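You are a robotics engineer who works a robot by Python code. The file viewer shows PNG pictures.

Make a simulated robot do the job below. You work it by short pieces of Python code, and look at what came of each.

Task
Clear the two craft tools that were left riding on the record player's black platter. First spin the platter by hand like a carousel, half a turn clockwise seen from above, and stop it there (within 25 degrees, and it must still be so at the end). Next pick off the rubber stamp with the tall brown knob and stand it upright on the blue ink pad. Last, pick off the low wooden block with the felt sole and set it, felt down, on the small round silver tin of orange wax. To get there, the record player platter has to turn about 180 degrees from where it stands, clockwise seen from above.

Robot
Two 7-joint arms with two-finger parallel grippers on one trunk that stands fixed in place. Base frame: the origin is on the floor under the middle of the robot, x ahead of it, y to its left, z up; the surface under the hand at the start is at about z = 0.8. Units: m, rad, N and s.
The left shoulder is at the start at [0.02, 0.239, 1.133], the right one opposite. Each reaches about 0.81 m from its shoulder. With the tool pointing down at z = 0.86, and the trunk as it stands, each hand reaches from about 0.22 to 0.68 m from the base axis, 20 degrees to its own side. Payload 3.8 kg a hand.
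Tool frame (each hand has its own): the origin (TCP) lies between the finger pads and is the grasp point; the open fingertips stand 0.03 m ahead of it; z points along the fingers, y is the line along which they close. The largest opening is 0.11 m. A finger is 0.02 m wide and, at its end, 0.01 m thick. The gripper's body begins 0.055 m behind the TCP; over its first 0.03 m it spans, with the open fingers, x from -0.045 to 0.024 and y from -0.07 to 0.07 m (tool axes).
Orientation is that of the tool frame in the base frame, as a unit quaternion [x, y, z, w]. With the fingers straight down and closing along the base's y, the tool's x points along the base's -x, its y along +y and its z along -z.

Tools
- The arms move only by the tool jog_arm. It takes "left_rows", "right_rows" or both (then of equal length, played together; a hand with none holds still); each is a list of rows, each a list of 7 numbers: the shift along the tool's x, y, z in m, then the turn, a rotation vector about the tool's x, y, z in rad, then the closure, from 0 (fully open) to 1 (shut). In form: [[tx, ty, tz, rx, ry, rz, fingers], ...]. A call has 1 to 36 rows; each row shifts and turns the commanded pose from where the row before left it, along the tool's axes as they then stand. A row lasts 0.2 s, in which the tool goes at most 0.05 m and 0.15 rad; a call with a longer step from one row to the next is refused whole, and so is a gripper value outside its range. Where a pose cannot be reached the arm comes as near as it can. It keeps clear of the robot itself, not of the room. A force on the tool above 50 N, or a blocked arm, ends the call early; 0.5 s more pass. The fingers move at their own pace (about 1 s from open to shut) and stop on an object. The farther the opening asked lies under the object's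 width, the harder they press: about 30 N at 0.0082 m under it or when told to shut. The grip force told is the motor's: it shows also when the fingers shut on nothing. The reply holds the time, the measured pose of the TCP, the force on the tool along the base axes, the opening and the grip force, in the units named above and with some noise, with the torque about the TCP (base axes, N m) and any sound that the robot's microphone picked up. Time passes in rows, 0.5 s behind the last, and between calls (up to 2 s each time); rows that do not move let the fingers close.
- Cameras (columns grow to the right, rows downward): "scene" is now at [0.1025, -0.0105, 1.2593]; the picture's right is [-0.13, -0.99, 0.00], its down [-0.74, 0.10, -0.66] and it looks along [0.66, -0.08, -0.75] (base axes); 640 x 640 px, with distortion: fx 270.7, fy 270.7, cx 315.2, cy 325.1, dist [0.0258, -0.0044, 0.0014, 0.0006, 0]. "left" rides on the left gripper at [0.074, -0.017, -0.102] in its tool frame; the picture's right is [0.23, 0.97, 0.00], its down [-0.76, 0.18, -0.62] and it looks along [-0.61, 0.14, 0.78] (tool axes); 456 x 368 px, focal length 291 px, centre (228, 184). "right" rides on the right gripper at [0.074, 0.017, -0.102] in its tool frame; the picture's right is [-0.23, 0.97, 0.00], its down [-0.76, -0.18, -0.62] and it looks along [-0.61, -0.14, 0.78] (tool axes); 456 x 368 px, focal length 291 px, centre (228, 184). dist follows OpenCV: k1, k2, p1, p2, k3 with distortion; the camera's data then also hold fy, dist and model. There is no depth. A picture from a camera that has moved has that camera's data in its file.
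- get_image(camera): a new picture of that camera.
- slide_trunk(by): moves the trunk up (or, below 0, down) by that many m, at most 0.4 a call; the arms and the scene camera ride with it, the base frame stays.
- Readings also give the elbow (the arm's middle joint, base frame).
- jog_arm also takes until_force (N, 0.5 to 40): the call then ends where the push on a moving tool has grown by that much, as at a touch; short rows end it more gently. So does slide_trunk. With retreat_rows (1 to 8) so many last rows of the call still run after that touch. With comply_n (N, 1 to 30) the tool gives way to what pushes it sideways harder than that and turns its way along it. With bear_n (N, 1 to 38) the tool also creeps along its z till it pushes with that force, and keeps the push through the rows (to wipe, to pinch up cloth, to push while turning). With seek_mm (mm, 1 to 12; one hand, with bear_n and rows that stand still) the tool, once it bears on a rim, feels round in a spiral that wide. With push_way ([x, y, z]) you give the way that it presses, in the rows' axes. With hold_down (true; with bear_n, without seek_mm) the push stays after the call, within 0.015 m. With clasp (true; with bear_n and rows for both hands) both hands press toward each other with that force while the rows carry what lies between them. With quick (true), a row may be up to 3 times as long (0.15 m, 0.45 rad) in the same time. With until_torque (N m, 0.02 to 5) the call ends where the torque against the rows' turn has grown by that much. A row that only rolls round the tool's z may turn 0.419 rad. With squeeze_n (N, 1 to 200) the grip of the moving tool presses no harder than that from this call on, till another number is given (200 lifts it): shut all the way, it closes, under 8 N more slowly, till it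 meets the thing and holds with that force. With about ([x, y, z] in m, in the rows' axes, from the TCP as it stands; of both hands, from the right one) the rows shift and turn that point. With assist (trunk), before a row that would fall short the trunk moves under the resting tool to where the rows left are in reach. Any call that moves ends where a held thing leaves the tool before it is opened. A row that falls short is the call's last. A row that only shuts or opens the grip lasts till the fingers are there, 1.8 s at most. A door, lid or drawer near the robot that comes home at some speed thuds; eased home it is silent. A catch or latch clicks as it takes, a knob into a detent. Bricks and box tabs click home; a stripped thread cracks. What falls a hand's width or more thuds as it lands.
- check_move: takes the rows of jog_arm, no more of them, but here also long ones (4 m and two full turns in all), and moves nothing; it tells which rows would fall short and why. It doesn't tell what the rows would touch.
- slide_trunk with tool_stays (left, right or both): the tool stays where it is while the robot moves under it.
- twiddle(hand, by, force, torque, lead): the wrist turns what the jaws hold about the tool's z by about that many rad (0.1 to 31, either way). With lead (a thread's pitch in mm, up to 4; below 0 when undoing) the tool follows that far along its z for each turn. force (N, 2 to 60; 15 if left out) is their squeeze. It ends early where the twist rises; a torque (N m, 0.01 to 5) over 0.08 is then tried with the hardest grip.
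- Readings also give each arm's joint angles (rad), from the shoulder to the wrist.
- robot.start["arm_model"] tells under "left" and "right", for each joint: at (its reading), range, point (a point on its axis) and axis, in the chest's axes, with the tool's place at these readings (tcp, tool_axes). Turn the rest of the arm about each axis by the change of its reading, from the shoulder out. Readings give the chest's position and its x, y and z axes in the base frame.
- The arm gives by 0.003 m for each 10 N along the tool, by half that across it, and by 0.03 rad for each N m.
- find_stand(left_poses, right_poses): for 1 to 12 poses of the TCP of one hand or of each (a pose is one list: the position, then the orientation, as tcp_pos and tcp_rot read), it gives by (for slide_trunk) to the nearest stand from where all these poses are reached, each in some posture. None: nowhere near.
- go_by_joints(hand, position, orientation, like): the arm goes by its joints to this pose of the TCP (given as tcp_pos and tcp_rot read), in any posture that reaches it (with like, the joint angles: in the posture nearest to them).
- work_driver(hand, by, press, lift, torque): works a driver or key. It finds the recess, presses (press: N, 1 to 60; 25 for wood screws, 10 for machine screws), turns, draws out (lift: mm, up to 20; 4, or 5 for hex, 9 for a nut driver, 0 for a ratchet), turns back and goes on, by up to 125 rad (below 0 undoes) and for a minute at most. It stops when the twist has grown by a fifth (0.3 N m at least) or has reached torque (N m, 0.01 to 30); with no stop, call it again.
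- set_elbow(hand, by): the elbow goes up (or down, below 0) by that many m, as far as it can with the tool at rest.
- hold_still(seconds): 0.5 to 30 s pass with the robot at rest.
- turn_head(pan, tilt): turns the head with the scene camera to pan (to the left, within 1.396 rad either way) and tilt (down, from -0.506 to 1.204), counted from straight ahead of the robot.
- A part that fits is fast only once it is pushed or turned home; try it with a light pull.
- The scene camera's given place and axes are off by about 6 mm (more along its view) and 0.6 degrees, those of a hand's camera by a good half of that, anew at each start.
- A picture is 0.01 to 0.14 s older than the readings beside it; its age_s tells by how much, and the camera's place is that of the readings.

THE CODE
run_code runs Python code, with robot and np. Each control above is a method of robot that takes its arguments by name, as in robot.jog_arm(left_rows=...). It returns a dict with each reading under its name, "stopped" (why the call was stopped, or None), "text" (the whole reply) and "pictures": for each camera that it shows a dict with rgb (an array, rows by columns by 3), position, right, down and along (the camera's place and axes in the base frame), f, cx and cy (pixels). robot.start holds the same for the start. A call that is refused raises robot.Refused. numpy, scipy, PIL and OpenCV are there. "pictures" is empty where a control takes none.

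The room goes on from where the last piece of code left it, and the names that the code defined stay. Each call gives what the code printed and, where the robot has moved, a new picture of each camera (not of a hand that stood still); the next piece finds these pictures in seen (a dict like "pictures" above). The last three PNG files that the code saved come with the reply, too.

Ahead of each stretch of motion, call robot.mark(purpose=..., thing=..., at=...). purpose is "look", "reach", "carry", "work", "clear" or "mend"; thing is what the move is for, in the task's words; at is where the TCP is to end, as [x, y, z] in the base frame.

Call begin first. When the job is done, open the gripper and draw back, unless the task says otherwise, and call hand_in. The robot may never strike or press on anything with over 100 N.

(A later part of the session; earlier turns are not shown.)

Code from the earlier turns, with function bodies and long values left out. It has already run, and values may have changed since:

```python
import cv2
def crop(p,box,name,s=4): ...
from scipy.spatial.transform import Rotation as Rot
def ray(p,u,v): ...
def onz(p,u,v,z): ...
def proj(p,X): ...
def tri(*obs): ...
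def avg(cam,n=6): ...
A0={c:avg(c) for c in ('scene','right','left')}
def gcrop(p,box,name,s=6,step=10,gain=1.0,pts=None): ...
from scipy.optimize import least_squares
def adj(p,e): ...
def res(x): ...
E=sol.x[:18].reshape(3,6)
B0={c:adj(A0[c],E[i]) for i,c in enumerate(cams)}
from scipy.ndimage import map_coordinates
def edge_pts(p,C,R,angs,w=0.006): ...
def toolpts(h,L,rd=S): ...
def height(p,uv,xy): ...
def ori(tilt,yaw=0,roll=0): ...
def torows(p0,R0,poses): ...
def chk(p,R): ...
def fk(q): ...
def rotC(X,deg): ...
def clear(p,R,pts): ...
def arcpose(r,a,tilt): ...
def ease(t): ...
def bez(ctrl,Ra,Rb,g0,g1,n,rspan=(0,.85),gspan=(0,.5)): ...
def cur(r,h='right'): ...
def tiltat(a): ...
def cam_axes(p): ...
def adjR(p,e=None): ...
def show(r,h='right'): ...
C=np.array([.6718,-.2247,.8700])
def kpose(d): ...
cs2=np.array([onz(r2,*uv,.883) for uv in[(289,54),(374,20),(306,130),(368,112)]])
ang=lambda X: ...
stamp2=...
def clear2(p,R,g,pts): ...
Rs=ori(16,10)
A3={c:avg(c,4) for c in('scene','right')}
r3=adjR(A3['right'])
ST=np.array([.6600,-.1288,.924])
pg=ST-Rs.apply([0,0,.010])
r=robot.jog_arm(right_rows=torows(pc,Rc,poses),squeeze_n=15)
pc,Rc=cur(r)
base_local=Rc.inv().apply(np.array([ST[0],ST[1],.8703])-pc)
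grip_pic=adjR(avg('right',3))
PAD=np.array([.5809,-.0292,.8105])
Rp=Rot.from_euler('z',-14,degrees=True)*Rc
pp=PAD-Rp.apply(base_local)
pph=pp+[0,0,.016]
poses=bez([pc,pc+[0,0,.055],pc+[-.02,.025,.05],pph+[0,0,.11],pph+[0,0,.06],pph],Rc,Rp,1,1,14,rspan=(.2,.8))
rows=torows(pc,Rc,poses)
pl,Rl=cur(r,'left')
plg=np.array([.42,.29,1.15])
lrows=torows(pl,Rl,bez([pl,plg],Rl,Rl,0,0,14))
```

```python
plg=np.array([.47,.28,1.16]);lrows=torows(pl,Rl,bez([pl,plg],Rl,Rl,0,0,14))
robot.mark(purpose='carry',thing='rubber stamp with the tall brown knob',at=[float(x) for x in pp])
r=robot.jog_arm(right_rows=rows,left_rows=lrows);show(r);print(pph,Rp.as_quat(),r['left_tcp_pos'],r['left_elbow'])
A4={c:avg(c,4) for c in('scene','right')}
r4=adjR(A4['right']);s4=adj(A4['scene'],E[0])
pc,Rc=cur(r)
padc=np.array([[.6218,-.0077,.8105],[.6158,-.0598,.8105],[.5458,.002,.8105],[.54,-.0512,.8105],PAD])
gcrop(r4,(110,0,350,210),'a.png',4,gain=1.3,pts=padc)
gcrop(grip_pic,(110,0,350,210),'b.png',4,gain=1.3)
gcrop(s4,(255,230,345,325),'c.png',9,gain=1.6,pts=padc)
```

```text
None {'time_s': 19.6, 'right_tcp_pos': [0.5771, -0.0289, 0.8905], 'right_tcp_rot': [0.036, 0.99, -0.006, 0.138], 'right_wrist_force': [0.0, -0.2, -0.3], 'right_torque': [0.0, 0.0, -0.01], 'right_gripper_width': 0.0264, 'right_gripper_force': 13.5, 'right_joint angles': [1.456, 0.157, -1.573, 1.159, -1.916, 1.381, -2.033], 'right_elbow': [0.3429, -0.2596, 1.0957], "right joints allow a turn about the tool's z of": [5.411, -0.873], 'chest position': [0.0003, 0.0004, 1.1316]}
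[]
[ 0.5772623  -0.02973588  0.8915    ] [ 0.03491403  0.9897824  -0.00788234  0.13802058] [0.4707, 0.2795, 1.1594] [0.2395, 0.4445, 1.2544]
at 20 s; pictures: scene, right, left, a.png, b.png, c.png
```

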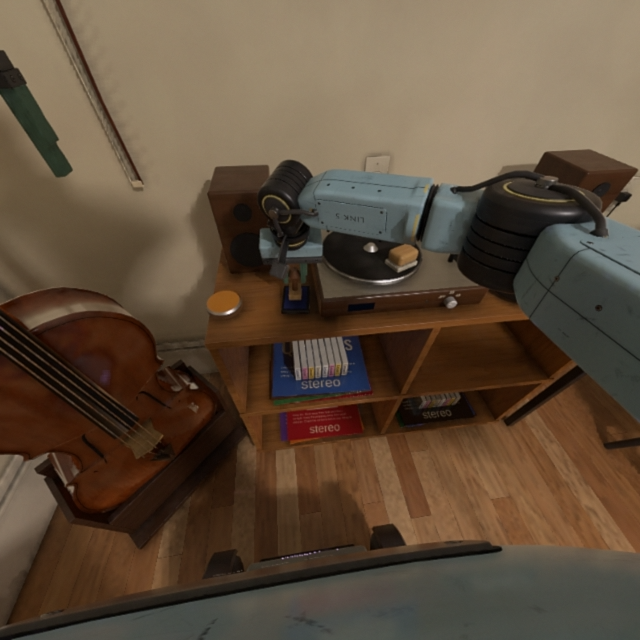

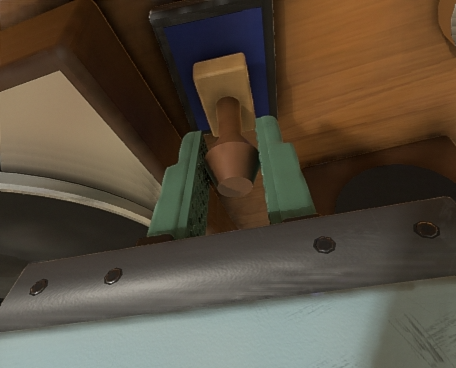

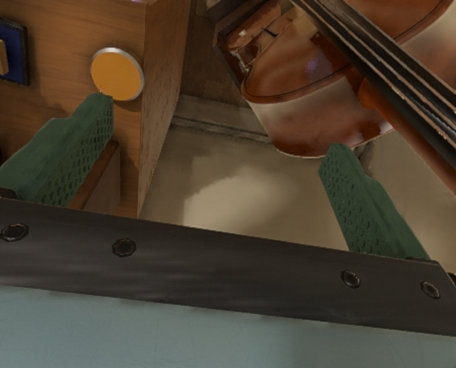

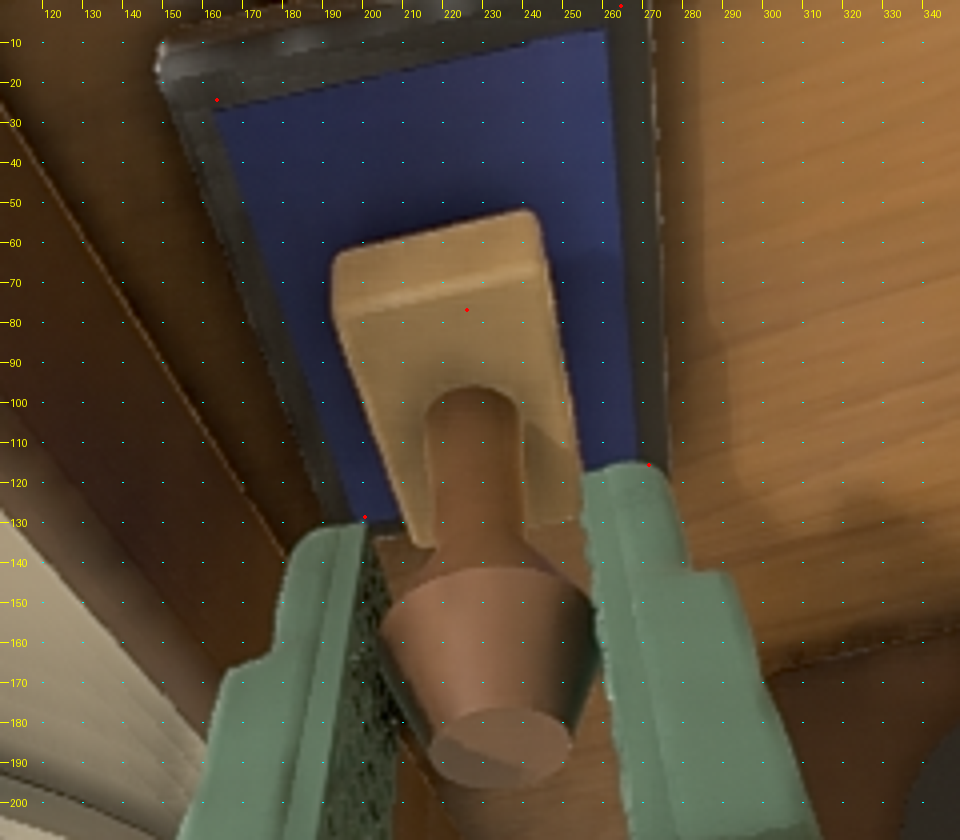

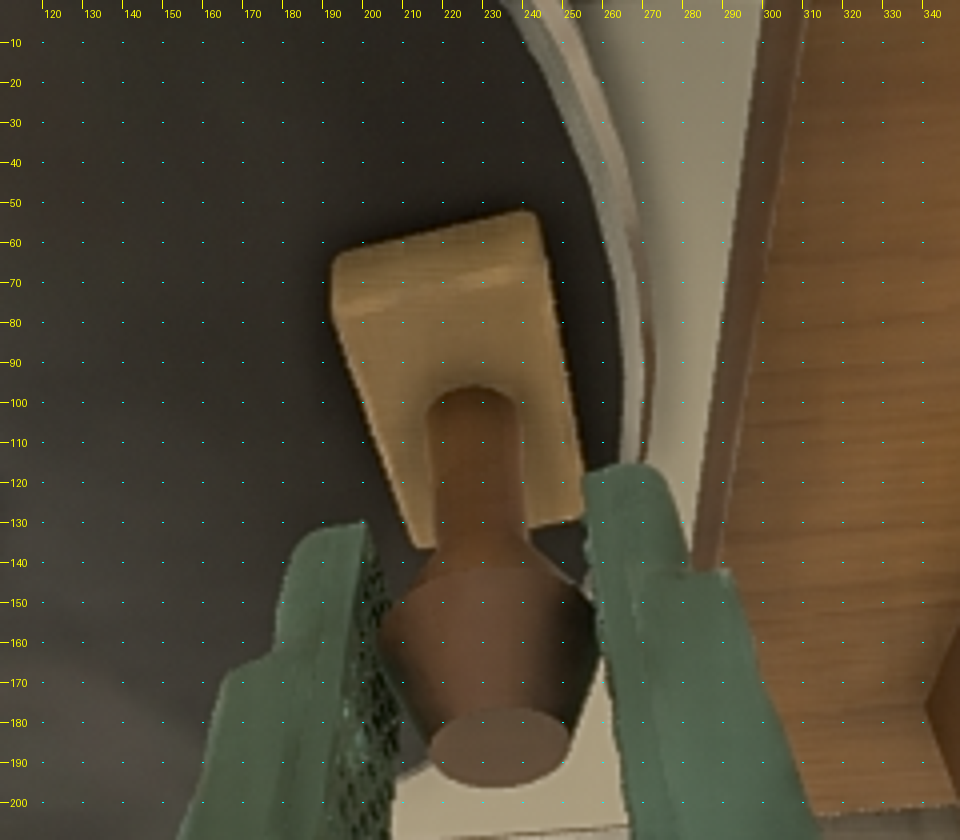

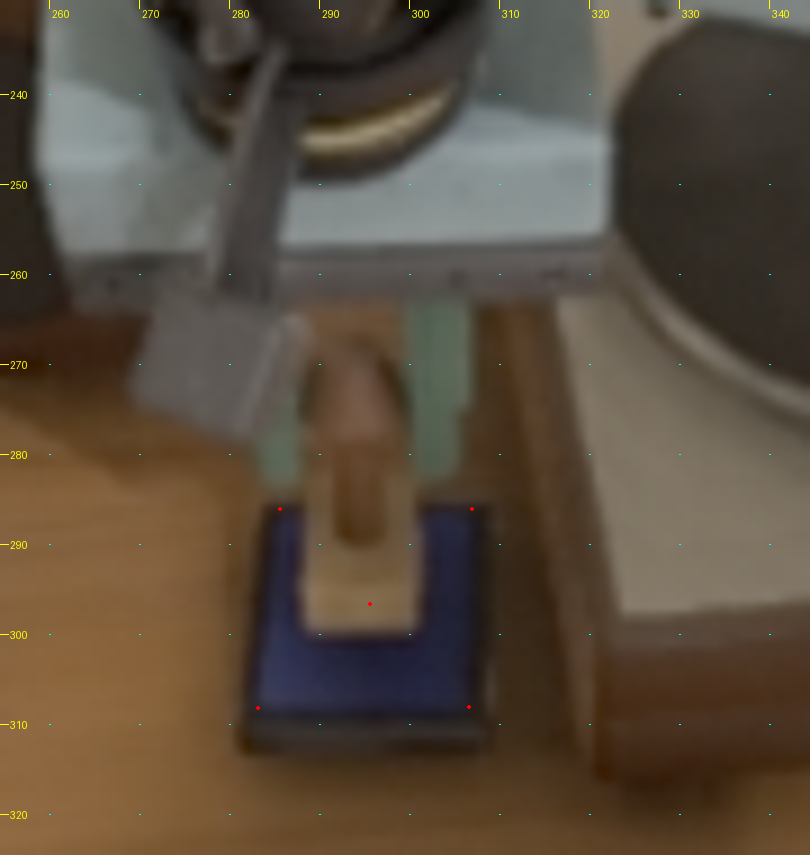

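```python
pc,Rc=cur(r)
poses=[(pc+[.001*min(1,d/.009),-.002*min(1,d/.009),-d],Rc,1) for d in(.005,.009,.012,.0135,.015,.0165,.018,.0195,.021)]
robot.mark(purpose='carry',thing='rubber stamp with the tall brown knob',at=[float(x) for x in pc+[.001,-.002,-.014]])
r=robot.jog_arm(right_rows=torows(pc,Rc,poses),until_force=2.5);show(r)
```

```text
stopped in row 6 (right hand): the force on the tool changed by as much as was asked; the commanded pose now lies on the row's line, as far along as the tool got {'time_s': 21.4, 'right_tcp_pos': [0.5776, -0.0313, 0.8768], 'right_tcp_rot': [0.036, 0.99, -0.006, 0.138], 'right_wrist_force': [0.2, -0.4, 0.7], 'right_torque': [-0.02, -0.01, 0.04], 'right_gripper_width': 0.0264, 'right_gripper_force': 14.1, 'right_joint angles': [1.435, 0.157, -1.583, 1.148, -1.929, 1.356, -2.037], 'right_elbow': [0.3425, -0.2629, 1.0864], "right joints allow a turn about the tool's z of": [5.411, -0.873], 'chest position': [0.0002, 0.0004, 1.1315]}
["stopped in row 6 (right hand): the force on the tool changed by as much as was asked; the commanded pose now lies on the row's line, as far along as the tool got"]
at 21 s; pictures: scene, right
```

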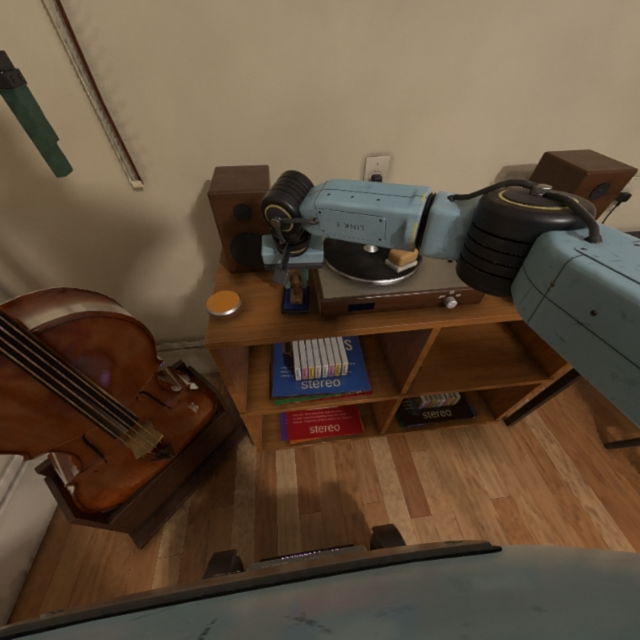

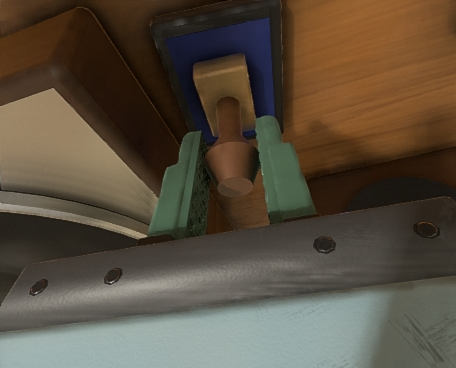

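```python
pc,Rc=cur(r)
BK=np.array([.6025,-.2775,.897]);Rb=ori(22,25)
pb=BK-Rb.apply([0,0,.019]);pbh=pb+[-.008,-.004,.05]
go=1-.046/.11;gb=1-.088/.11
up=pc+[-.008,0,.055]
way=bez([pc,pc+[-.005,0,.07],pc+[-.02,.005,.15],pbh+[-.01,.08,.03],pbh+[0,0,.04],pbh],Rc,Rb,go,gb,16,rspan=(.3,.9),gspan=(.4,.7))
poses=[(pc,Rc,go),(pc,Rc,go)]+way
sp=pc+Rc.apply(base_local);stamp3=stamp2-[ST[0],ST[1],.8703]+sp
print(sp);print(np.round([[*p,min(clear2(p,R,g,stamp3))] for p,R,g in way],3))
rows=torows(pc,Rc,poses)
TIN=np.array([.575,.1350,.8235]);pt=pb+TIN-[BK[0],BK[1],.8703]
t=robot.check_move(right_rows=rows+torows(pbh,Rb,[(pb,Rb,gb),(pb+[0,0,.06],Rb,gb),(pt+[0,0,.11],Rb,gb),(pt,Rb,gb)]));print(t['text'],t.keys())
```

```text
[ 0.58124187 -0.03050806  0.81180285]
[[ 0.577 -0.031  0.88   0.008]
 [ 0.577 -0.031  0.89   0.008]
 [ 0.575 -0.032  0.906  0.012]
 [ 0.573 -0.035  0.927  0.019]
 [ 0.571 -0.045  0.95   0.039]
 [ 0.57  -0.066  0.972  0.06 ]
 [ 0.571 -0.094  0.986  0.077]
 [ 0.572 -0.127  0.993  0.096]
 [ 0.575 -0.16   0.997  0.116]
 [ 0.578 -0.192  0.997  0.137]
 [ 0.581 -0.222  0.995  0.156]
 [ 0.584 -0.247  0.992  0.174]
 [ 0.586 -0.267  0.986  0.19 ]
 [ 0.588 -0.28   0.977  0.198]
 [ 0.588 -0.284  0.968  0.199]
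 [ 0.588 -0.285  0.965  0.198]]
every row is in reach dict_keys(['stopped', 'text', 'every row is in reach', 'pictures'])
at 21 s; pictures: scene
```

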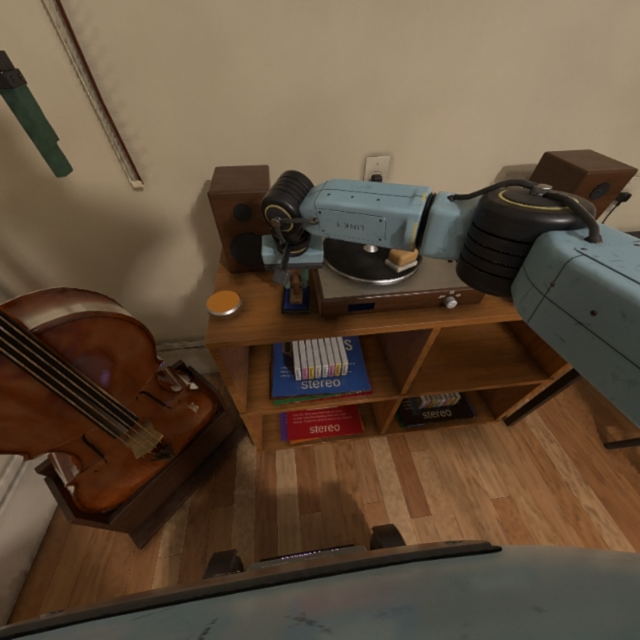

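```python
up=pc+[-.006,0,.05]
robot.mark(purpose='clear',thing='rubber stamp with the tall brown knob',at=[float(x) for x in up])
r=robot.jog_arm(right_rows=torows(pc,Rc,[(pc,Rc,go)]+bez([pc,up],Rc,Rc,go,go,4)));show(r)
if r['stopped'] is None:
    pc,Rc=cur(r)
    way=bez([pc,pc+[-.005,-.02,.06],pbh+[-.005,.04,.04],pbh],Rc,Rb,go,gb,12,rspan=(0,.9),gspan=(.15,.6))
    robot.mark(purpose='reach',thing='low wooden block with the felt sole',at=[float(x) for x in pb])
    r=robot.jog_arm(right_rows=torows(pc,Rc,way));show(r);print(pbh,Rb.as_quat())
    A5={c:avg(c,4) for c in('scene','right')}
    r5=adjR(A5['right']);s5=adj(A5['scene'],E[0])
    def boxpts(c,yaw,hx,hy,zs): return np.array([np.r_[c[:2],0]+Rot.from_euler('z',yaw,degrees=True).apply([a*hx,b*hy,z]) for a in(-1,1) for b in(-1,1) for z in zs])
    bp=np.r_[boxpts(BK,25,.021,.03,[.8703]),boxpts(BK,25,.018,.027,[.909])]
    gcrop(r5,(110,0,350,200),'a.png',5,gain=1.2,pts=bp)
    gcrop(s5,(270,200,440,325),'b.png',7,gain=1.5,pts=bp)
```

```text
None {'time_s': 23.3, 'right_tcp_pos': [0.5726, -0.0305, 0.9269], 'right_tcp_rot': [0.035, 0.99, -0.005, 0.138], 'right_wrist_force': [-0.6, 0.1, -0.7], 'right_torque': [0.02, -0.01, -0.04], 'right_gripper_width': 0.0455, 'right_gripper_force': 0.0, 'right_joint angles': [1.513, 0.18, -1.548, 1.211, -1.878, 1.438, -2.023], 'right_elbow': [0.3398, -0.2687, 1.1149], "right joints allow a turn about the tool's z of": [5.411, -0.873], 'chest position': [0.0003, 0.0003, 1.1316]}
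[]
None {'time_s': 26.3, 'right_tcp_pos': [0.5877, -0.2847, 0.9646], 'right_tcp_rot': [-0.214, 0.958, 0.041, 0.186], 'right_wrist_force': [-0.6, 0.3, -1.3], 'right_torque': [0.03, 0.01, -0.03], 'right_gripper_width': 0.0864, 'right_gripper_force': 0.2, 'right_joint angles': [1.499, 0.826, -1.431, 1.424, -1.693, 1.269, -2.985], 'right_elbow': [0.2598, -0.4552, 1.1214], "right joints allow a turn about the tool's z of": [5.934, 0.0], 'chest position': [0.0003, 0.0004, 1.1316]}
[]
[ 0.58804933 -0.284508    0.96461649] [-0.21246301  0.9583587   0.04129863  0.18628606]
at 26 s; pictures: scene, right, a.png, b.png
```

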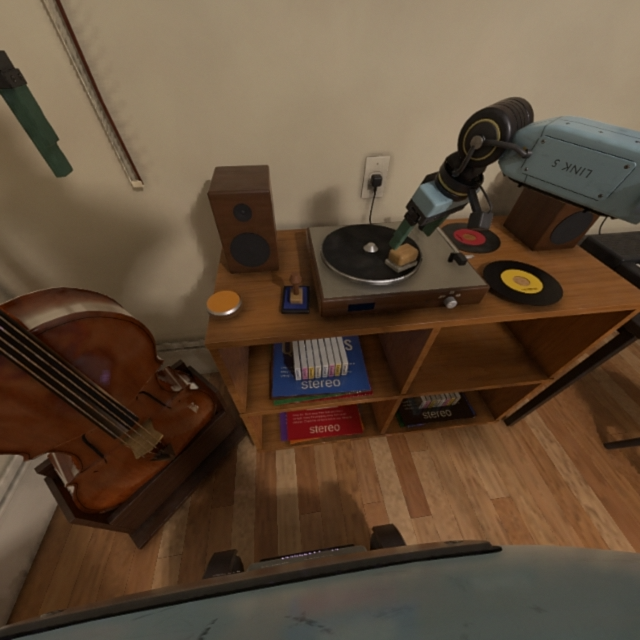

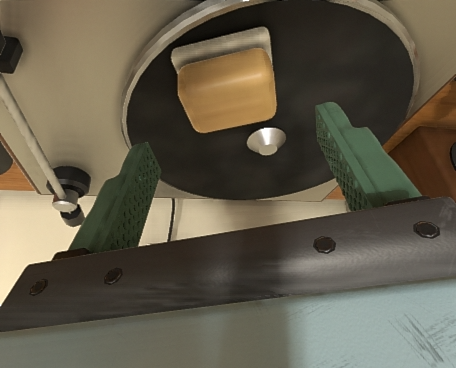

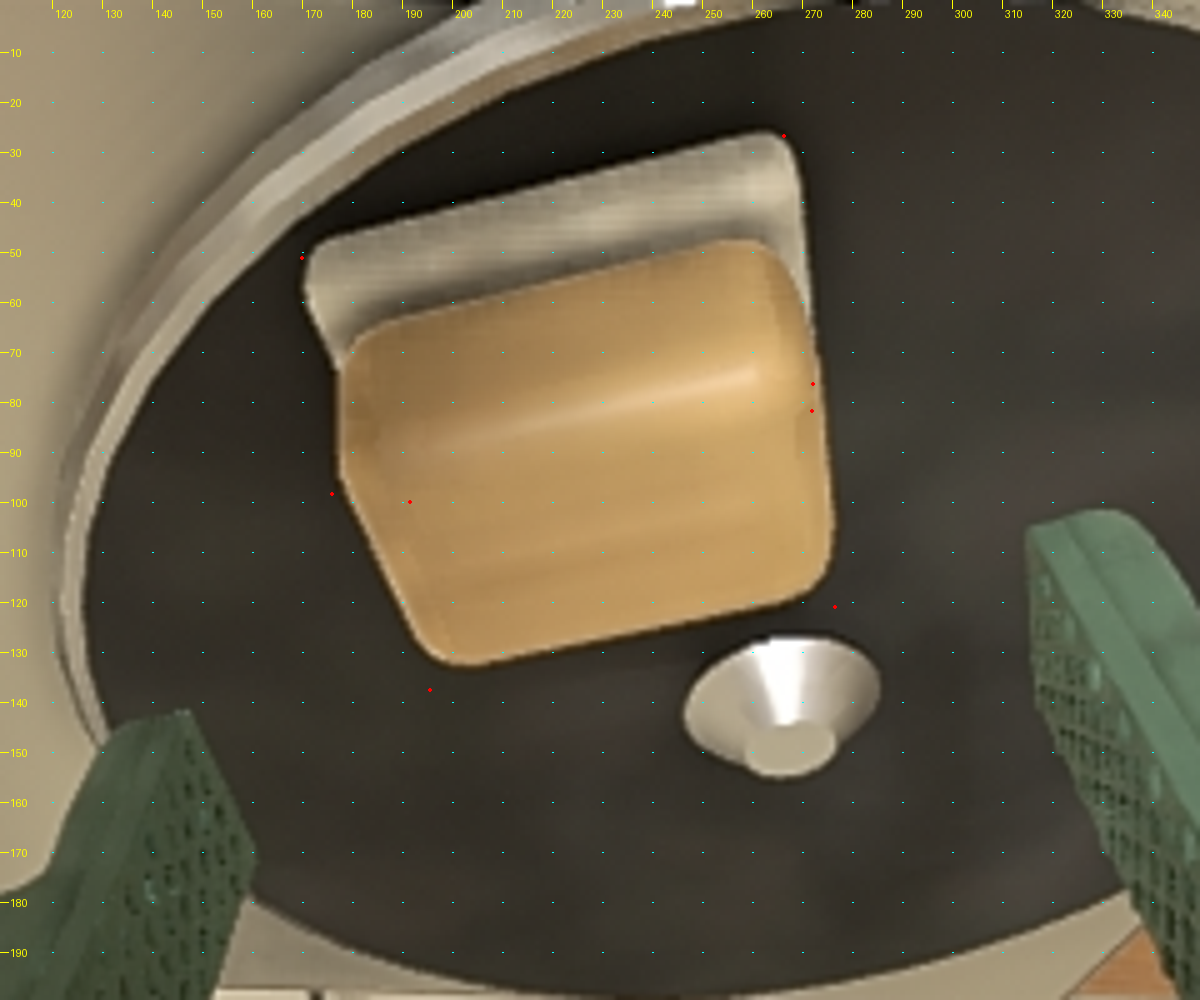

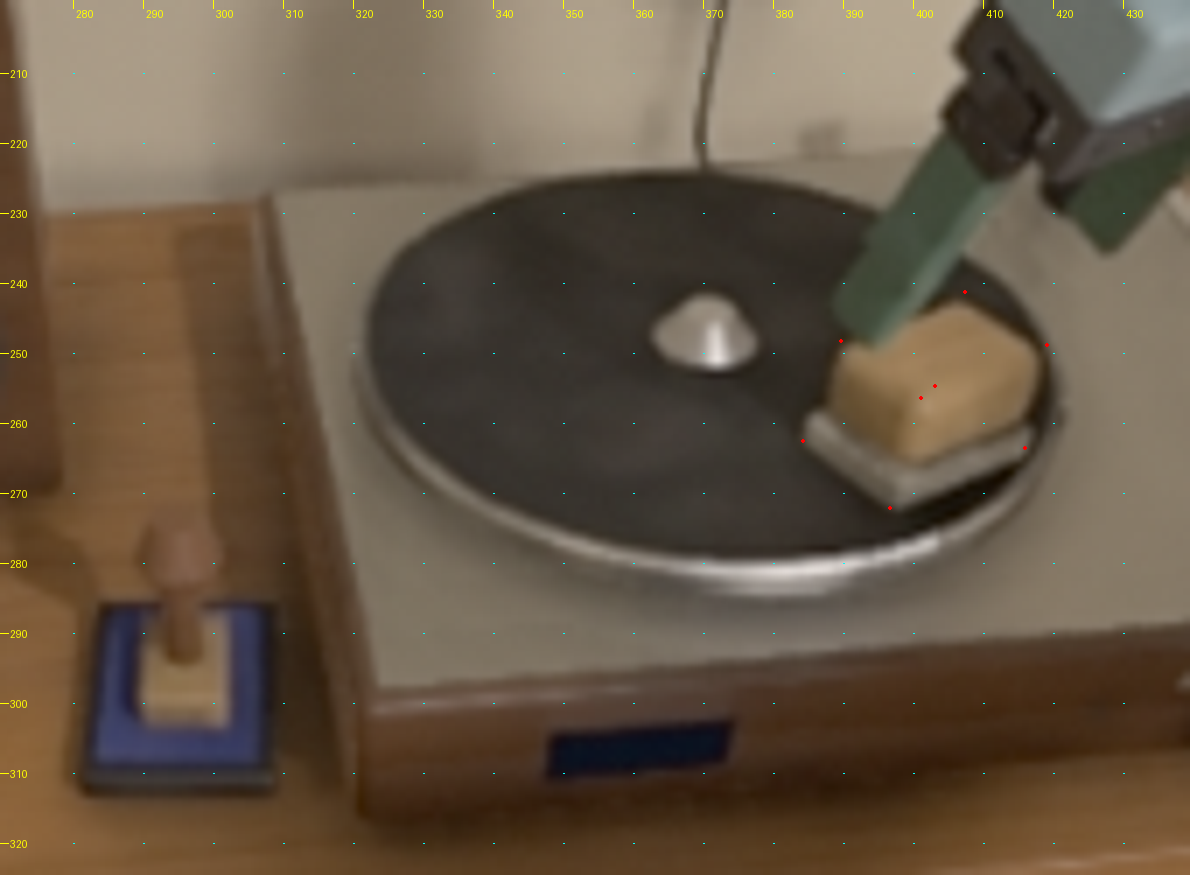

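```python
a,b=onz(r5,176,47,.871),onz(r5,260,26,.871);yb=np.degrees(np.arctan2(*(b-a)[1::-1]))-90;print('yaw',yb)
BK=np.array([.6020,-.2775,.8955]);Rb=ori(22,min(25,yb));pb=BK-Rb.apply([0,0,.019])
pc,Rc=cur(r)
poses=bez([pc,pb],Rc,Rb,gb,.3,5,gspan=(.3,1))+[(pb,Rb,1)]
rows=torows(pc,Rc,poses);t=robot.check_move(right_rows=rows)['text'];print(t)
if 'every row' in t and abs(yb-25)<4:
    robot.mark(purpose='reach',thing='low wooden block with the felt sole',at=[float(x) for x in pb])
    r=robot.jog_arm(right_rows=rows,squeeze_n=15);show(r);print(pb,Rb.as_quat())
```

```text
yaw 24.720017707422258
every row is in reach
None {'time_s': 28.7, 'right_tcp_pos': [0.594, -0.2806, 0.9142], 'right_tcp_rot': [-0.211, 0.959, 0.04, 0.187], 'right_wrist_force': [-0.9, 0.5, 0.6], 'right_torque': [0.01, 0.01, -0.01], 'right_gripper_width': 0.0557, 'right_gripper_force': 9.5, 'right_joint angles': [1.417, 0.792, -1.456, 1.375, -1.738, 1.176, -2.985], 'right_elbow': [0.2648, -0.4494, 1.0965], "right joints allow a turn about the tool's z of": [6.109, 0.0], 'chest position': [0.0003, 0.0004, 1.1316]}
[]
[ 0.59553471 -0.28047644  0.91311649] [-0.21012081  0.95887495  0.04084335  0.18638641]
at 29 s; pictures: scene, right
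```

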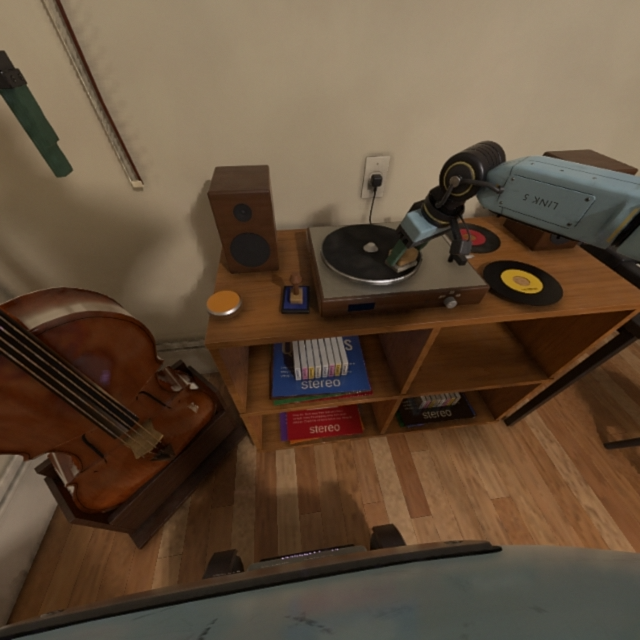

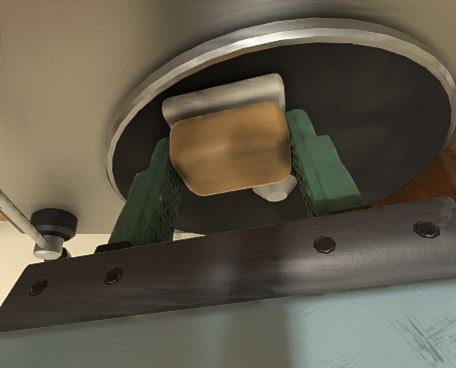

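```python
eL=np.r_[cam_axes(A0['left']).T@E[2,:3],cam_axes(A0['left']).T@E[2,3:]]
l6=adjR(avg('left',4),eL);grip_pic=adjR(avg('right',3))
def wax(p):
    a=np.asarray(p['rgb'],float);u,v=proj(p,TIN)[0].round().astype(int)
    f=a[...,1]-a[...,2];f=cv2.resize(f,None,fx=4,fy=4,interpolation=cv2.INTER_CUBIC)
    m=(f>.7*f[v*4,u*4]).astype(np.uint8);n,lab=cv2.connectedComponents(m)
    c=max(cv2.findContours((lab==lab[v*4,u*4]).astype(np.uint8),cv2.RETR_EXTERNAL,cv2.CHAIN_APPROX_NONE)[0],key=len)[:,0]
    c=(c+.5)/4-.5;return c[np.linspace(0,len(c)-1,40).astype(int)]
V=[(p,wax(p)) for p in(B0['scene'],B0['left'],l6)]
so=least_squares(lambda x:np.concatenate([[np.linalg.norm(onz(p,*uv,x[2])[:2]-x[:2])-x[3] for uv in c] for p,c in V]),[*TIN,.038],loss='soft_l1',f_scale=.001)
print(so.x.round(4),np.abs(so.fun).mean())
if np.linalg.norm(so.x[:3]-TIN)<.008: TIN=np.array([so.x[0],so.x[1]-.001,max(so.x[2],.822)+.001])
pc,Rc=cur(r);blk_local=Rc.inv().apply(np.array([BK[0],BK[1],.8703])-pc)
Rt=Rot.from_euler('z',3,degrees=True)*Rc;pt=TIN-Rt.apply(blk_local);pth=pt+[0,0,.018]
poses=bez([pc,pc+[0,0,.08],pc+[0,.01,.08],pth+[0,-.02,.11],pth+[0,0,.13],pth],Rc,Rt,1,1,20,rspan=(.2,.8))
bpth=np.array([p+R.apply(blk_local) for p,R,g in poses]);print(bpth.round(3))
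rows=torows(pc,Rc,poses);t=robot.check_move(right_rows=rows+torows(pth,Rt,[(pt-[0,0,.005],Rt,1)]))['text'];print(t)
if 'every row' in t and bpth[np.abs(bpth[:,1]+.03)<.07,2].min()>.905:
    robot.mark(purpose='carry',thing='low wooden block with the felt sole',at=[float(x) for x in pt])
    r=robot.jog_arm(right_rows=rows);show(r);print(pth,Rt.as_quat())
    A7={c:avg(c,4) for c in('scene','right')}
    r7=adjR(A7['right']);s7=adj(A7['scene'],E[0])
    ring=np.array([TIN+[so.x[3]*np.cos(a),so.x[3]*np.sin(a),0] for a in np.linspace(0,6.28,37)])
    gcrop(r7,(110,0,350,210),'a.png',4,gain=1.2,pts=ring)
    gcrop(grip_pic,(110,0,350,210),'b.png',4,gain=1.2)
    gcrop(s7,(180,245,270,330),'c.png',9,gain=1.5,pts=ring)
```

```text
[0.5757 0.1363 0.8217 0.035 ] 0.0007014487376489731
[[ 0.602 -0.277  0.874]
 [ 0.602 -0.277  0.883]
 [ 0.602 -0.275  0.899]
 [ 0.601 -0.264  0.916]
 [ 0.6   -0.241  0.929]
 [ 0.598 -0.211  0.937]
 [ 0.596 -0.176  0.942]
 [ 0.593 -0.139  0.945]
 [ 0.59  -0.099  0.947]
 [ 0.588 -0.058  0.948]
 [ 0.585 -0.018  0.947]
 [ 0.583  0.022  0.945]
 [ 0.58   0.06   0.94 ]
 [ 0.578  0.093  0.931]
 [ 0.577  0.119  0.914]
 [ 0.576  0.131  0.89 ]
 [ 0.576  0.134  0.869]
 [ 0.576  0.135  0.854]
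 [ 0.576  0.135  0.844]
 [ 0.576  0.135  0.841]]
every row is in reach
None {'time_s': 33.1, 'right_tcp_pos': [0.5711, 0.1313, 0.8837], 'right_tcp_rot': [-0.232, 0.954, 0.044, 0.186], 'right_wrist_force': [-0.4, 0.0, -0.3], 'right_torque': [0.01, -0.02, -0.02], 'right_gripper_width': 0.0554, 'right_gripper_force': 14.6, 'right_joint angles': [1.426, -0.237, -1.578, 0.761, -1.895, 1.161, -2.564], 'right_elbow': [0.3223, -0.1347, 1.0895], "right joints allow a turn about the tool's z of": [5.76, -0.349], 'chest position': [0.0003, 0.0004, 1.1316]}
[]
[0.56783804 0.13175994 0.8849    ] [-0.23594045  0.95278081  0.04486409  0.18581722]
at 33 s; pictures: scene, right, a.png, b.png, c.png
```

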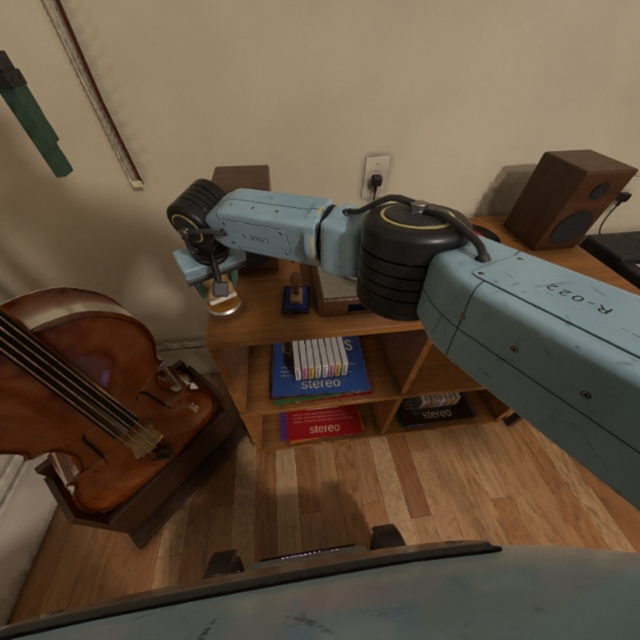

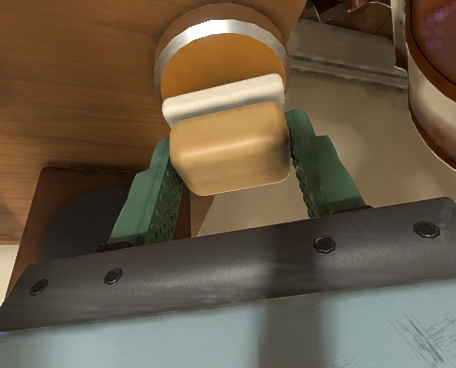

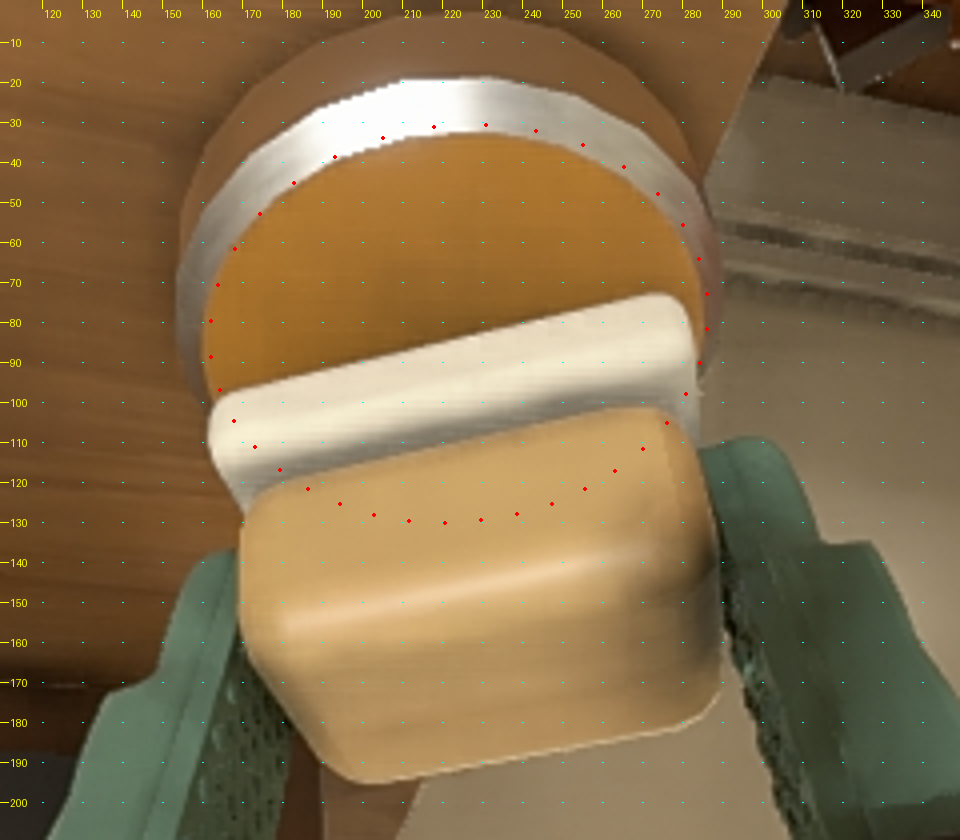

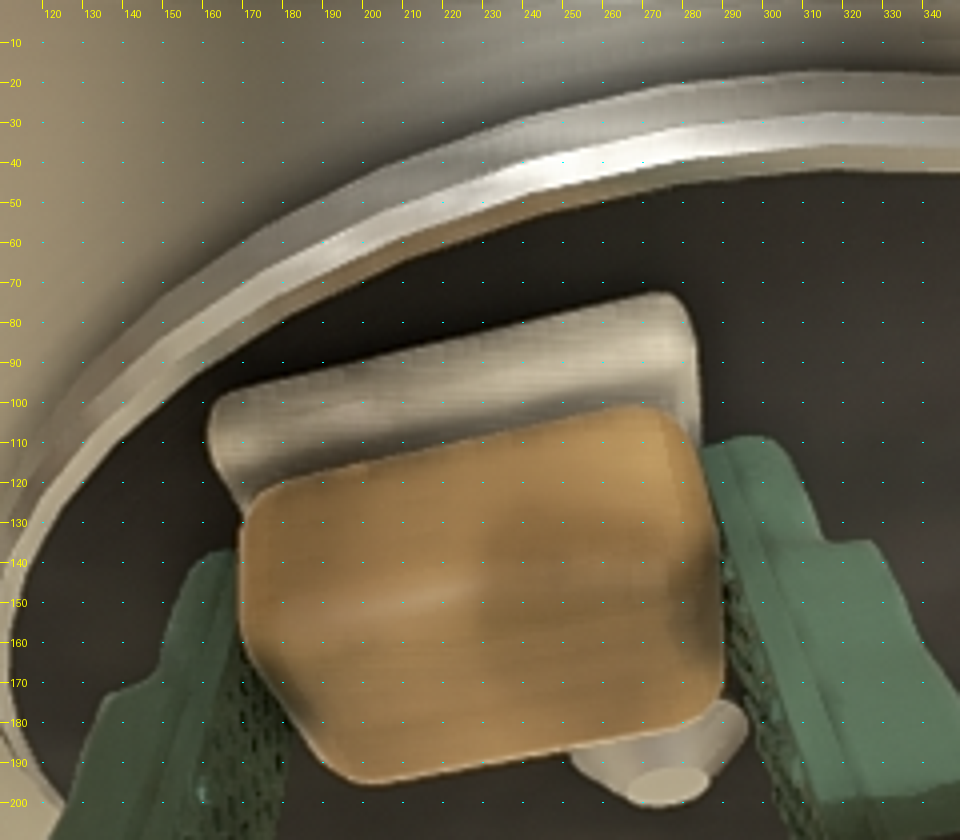

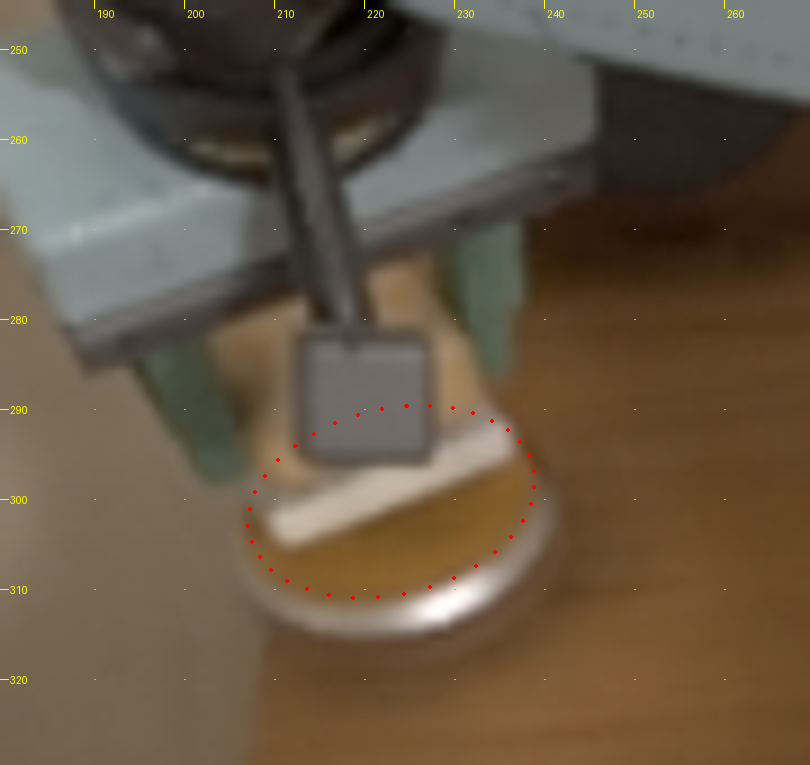

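```python
pc,Rc=cur(r);bc=pc+Rc.apply(blk_local);dxy=(TIN+[.001,-.0007,0]-bc);print(dxy)
poses=[(pc+[dxy[0]*min(1,d/.01),dxy[1]*min(1,d/.01),-d],Rc,1) for d in(.005,.010,.013,.015,.0165,.018,.0195,.021,.0225,.024)]
robot.mark(purpose='carry',thing='low wooden block with the felt sole',at=[float(x) for x in pc+dxy])
r=robot.jog_arm(right_rows=torows(pc,Rc,poses),until_force=2.5);show(r)
pc,Rc=cur(r);print(pc+Rc.apply(blk_local))
```

```text
[-0.00228901 -0.00016503 -0.01679889]
stopped in row 9 (right hand): the force on the tool changed by as much as was asked; the commanded pose now lies on the row's line, as far along as the tool got {'time_s': 35.4, 'right_tcp_pos': [0.5671, 0.1309, 0.8654], 'right_tcp_rot': [-0.232, 0.954, 0.044, 0.186], 'right_wrist_force': [0.4, 0.0, 1.0], 'right_torque': [0.01, 0.06, 0.02], 'right_gripper_width': 0.0554, 'right_gripper_force': 14.4, 'right_joint angles': [1.396, -0.236, -1.597, 0.763, -1.911, 1.134, -2.553], 'right_elbow': [0.3224, -0.1341, 1.079], "right joints allow a turn about the tool's z of": [5.76, -0.349], 'chest position': [0.0002, 0.0004, 1.1316]}
["stopped in row 9 (right hand): the force on the tool changed by as much as was asked; the commanded pose now lies on the row's line, as far along as the tool got"]
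[0.57495385 0.13433941 0.82149889]
at 35 s; pictures: scene, right
```

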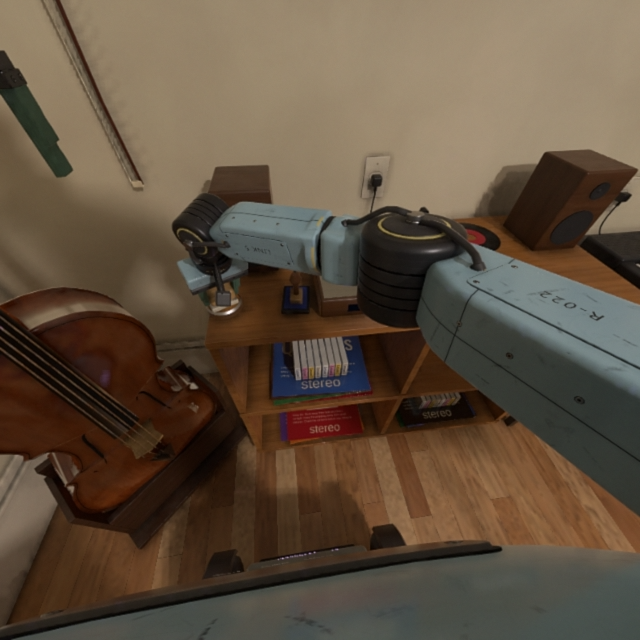

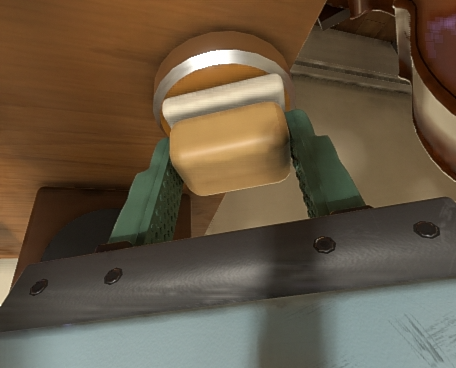

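```python
pc,Rc=cur(r);pe=np.array([.52,.03,1.06]);Re=ori(12,20)
poses=[(pc,Rc,.2)]+bez([pc,pc+[-.012,-.006,.10],pc+[-.03,-.02,.15],pe],Rc,Re,.2,0,11,rspan=(.3,1),gspan=(0,.3))
rows=torows(pc,Rc,poses);t=robot.check_move(right_rows=rows)['text'];print(t)
if 'every row' in t:
    robot.mark(purpose='clear',thing='low wooden block with the felt sole',at=[float(x) for x in pe])
    r=robot.jog_arm(right_rows=rows);show(r)
    A8={c:avg(c,4) for c in('scene','right','left')}
    gcrop(A8['scene'],(190,140,640,345),'a.png',3,gain=1.4,step=50)
    gcrop(A0['scene'],(190,140,640,345),'b.png',3,gain=1.4,step=50)
    gcrop(A8['scene'],(195,260,335,340),'c.png',8,gain=1.4)
```

```text
every row is in reach
None {'time_s': 38.5, 'right_tcp_pos': [0.5213, 0.029, 1.06], 'right_tcp_rot': [-0.175, 0.979, 0.019, 0.104], 'right_wrist_force': [0.3, 0.1, -0.1], 'right_torque': [0.02, 0.01, 0.0], 'right_gripper_width': 0.1074, 'right_gripper_force': 0.1, 'right_joint angles': [1.721, 0.093, -1.426, 1.227, -1.632, 1.618, -2.363], 'right_elbow': [0.3375, -0.24, 1.1839], "right joints allow a turn about the tool's z of": [5.411, -0.524], 'chest position': [0.0003, 0.0005, 1.1316]}
[]
at 38 s; pictures: scene, right, a.png, b.png, c.png
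```

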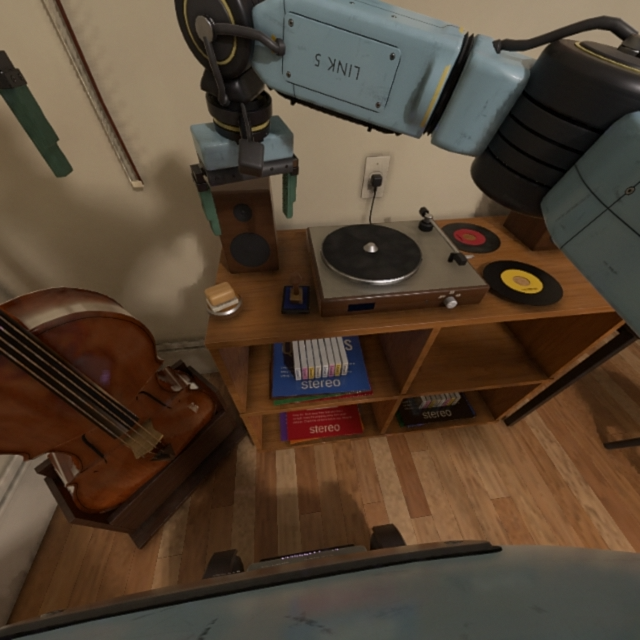

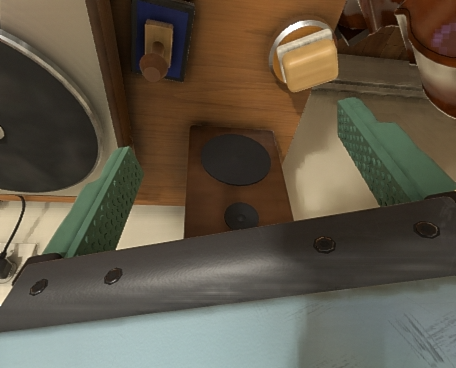

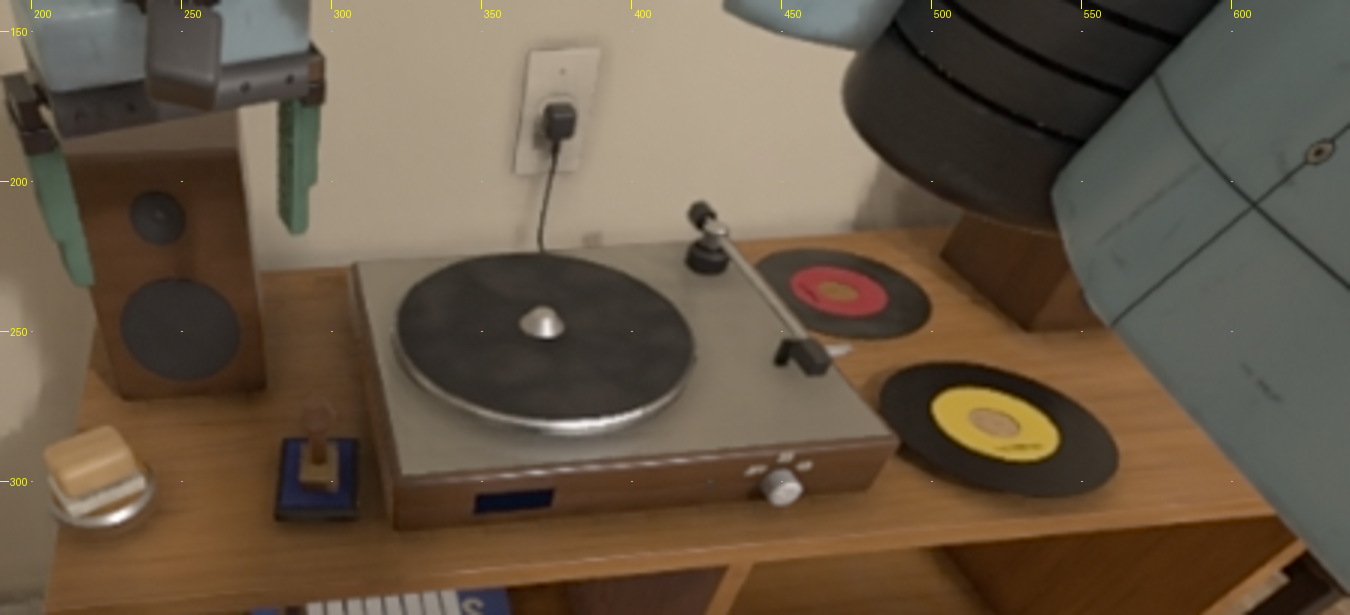

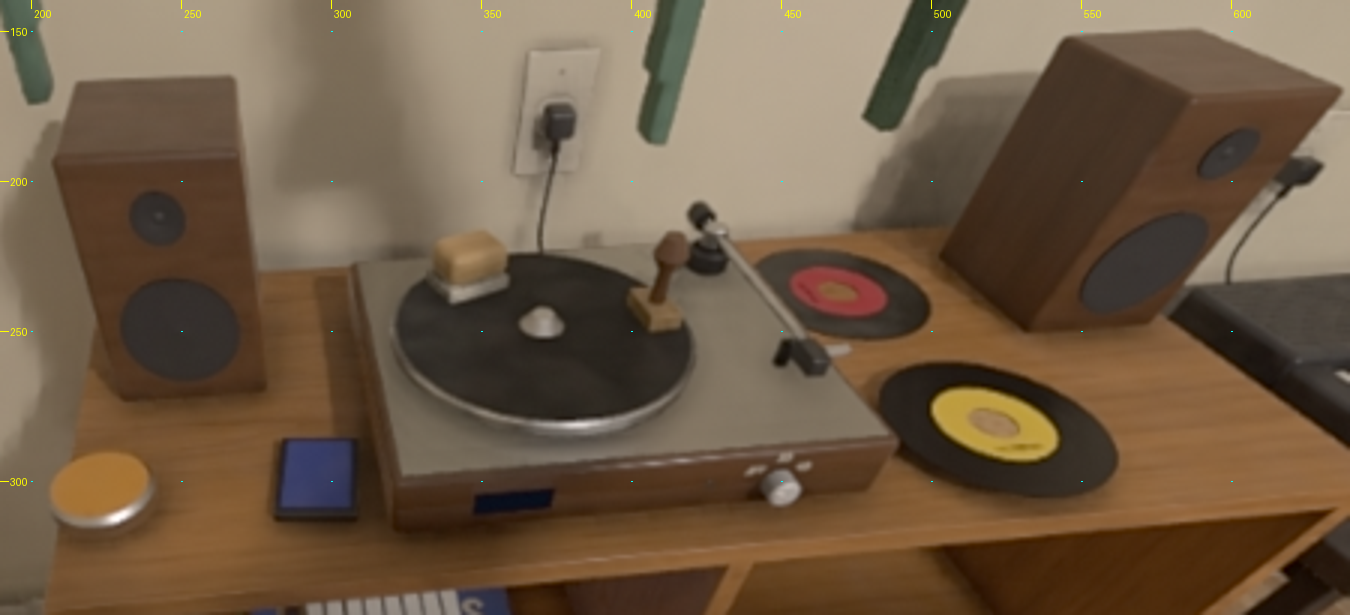

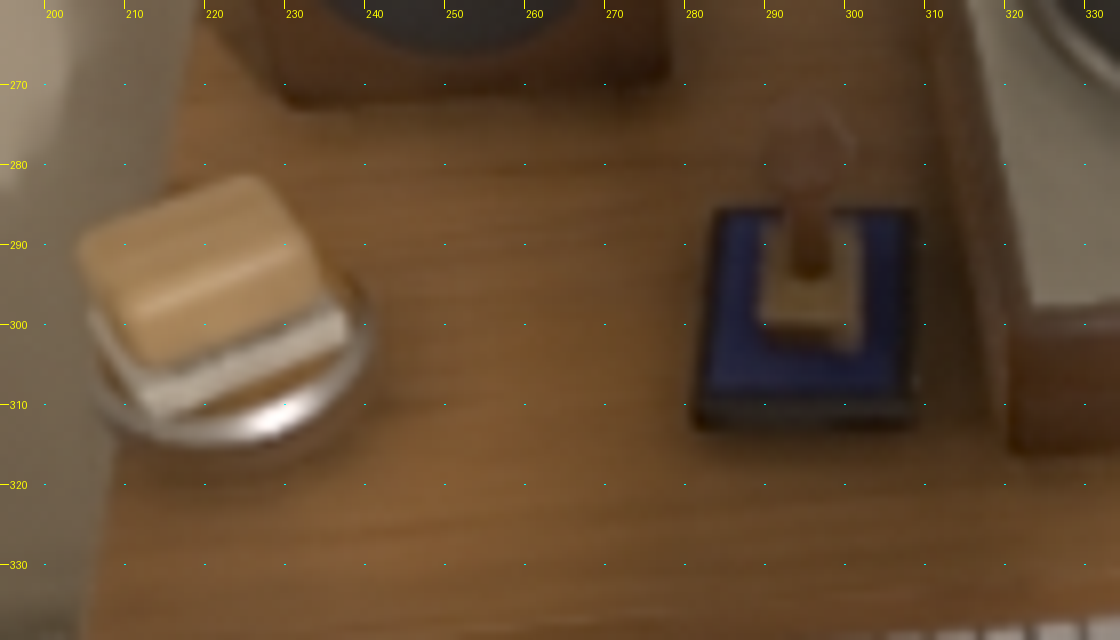

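```python
from scipy.ndimage import gaussian_filter,binary_erosion
sF=adj(avg('scene',12),E[0])
g=np.arange(-.115,.1151,.002);GX,GY=np.meshgrid(-g,-g,indexing='ij')
def flat(p,deg):
    X=C+Rot.from_euler('z',-deg,degrees=True).apply(np.c_[GX.ravel(),GY.ravel(),0*GX.ravel()])
    uv=proj(p,X);a=np.asarray(p['rgb'],float)
    v=map_coordinates(a.mean(2),[uv[:,1],uv[:,0]],order=1,cval=255).reshape(GX.shape)
    rr=np.hypot(GX,GY);m=(rr<.112)&(rr>.026);med=np.median(v[m]);m&=(v<1.35*med)&(v>.7*med);m=binary_erosion(m,iterations=2)
    f=lambda s:gaussian_filter(np.log(v)*m,s)/(gaussian_filter(m*1.,s)+1e-6)
    return (f(1.5)-f(9))*m,m
b0=[flat(B0['right'],0),flat(B0['scene'],0)]
for a,ma in b0:
    sc_=[]
    for d in range(0,360,2):
        b,mb=flat(sF,d);m=ma&mb;sc_.append((round(float(np.corrcoef(a[m],b[m])[0,1]),2),d))
    print(sorted(sc_)[::-1][:6])
```

```text
[(0.82, 176), (0.81, 174), (0.78, 178), (0.76, 172), (0.7, 180), (0.67, 170)]
[(0.76, 176), (0.74, 174), (0.73, 178), (0.68, 172), (0.67, 180), (0.6, 170)]
at 38 s; pictures: none, as the robot has not moved
```

Request:
hand_in()

```text
Handed in.
```

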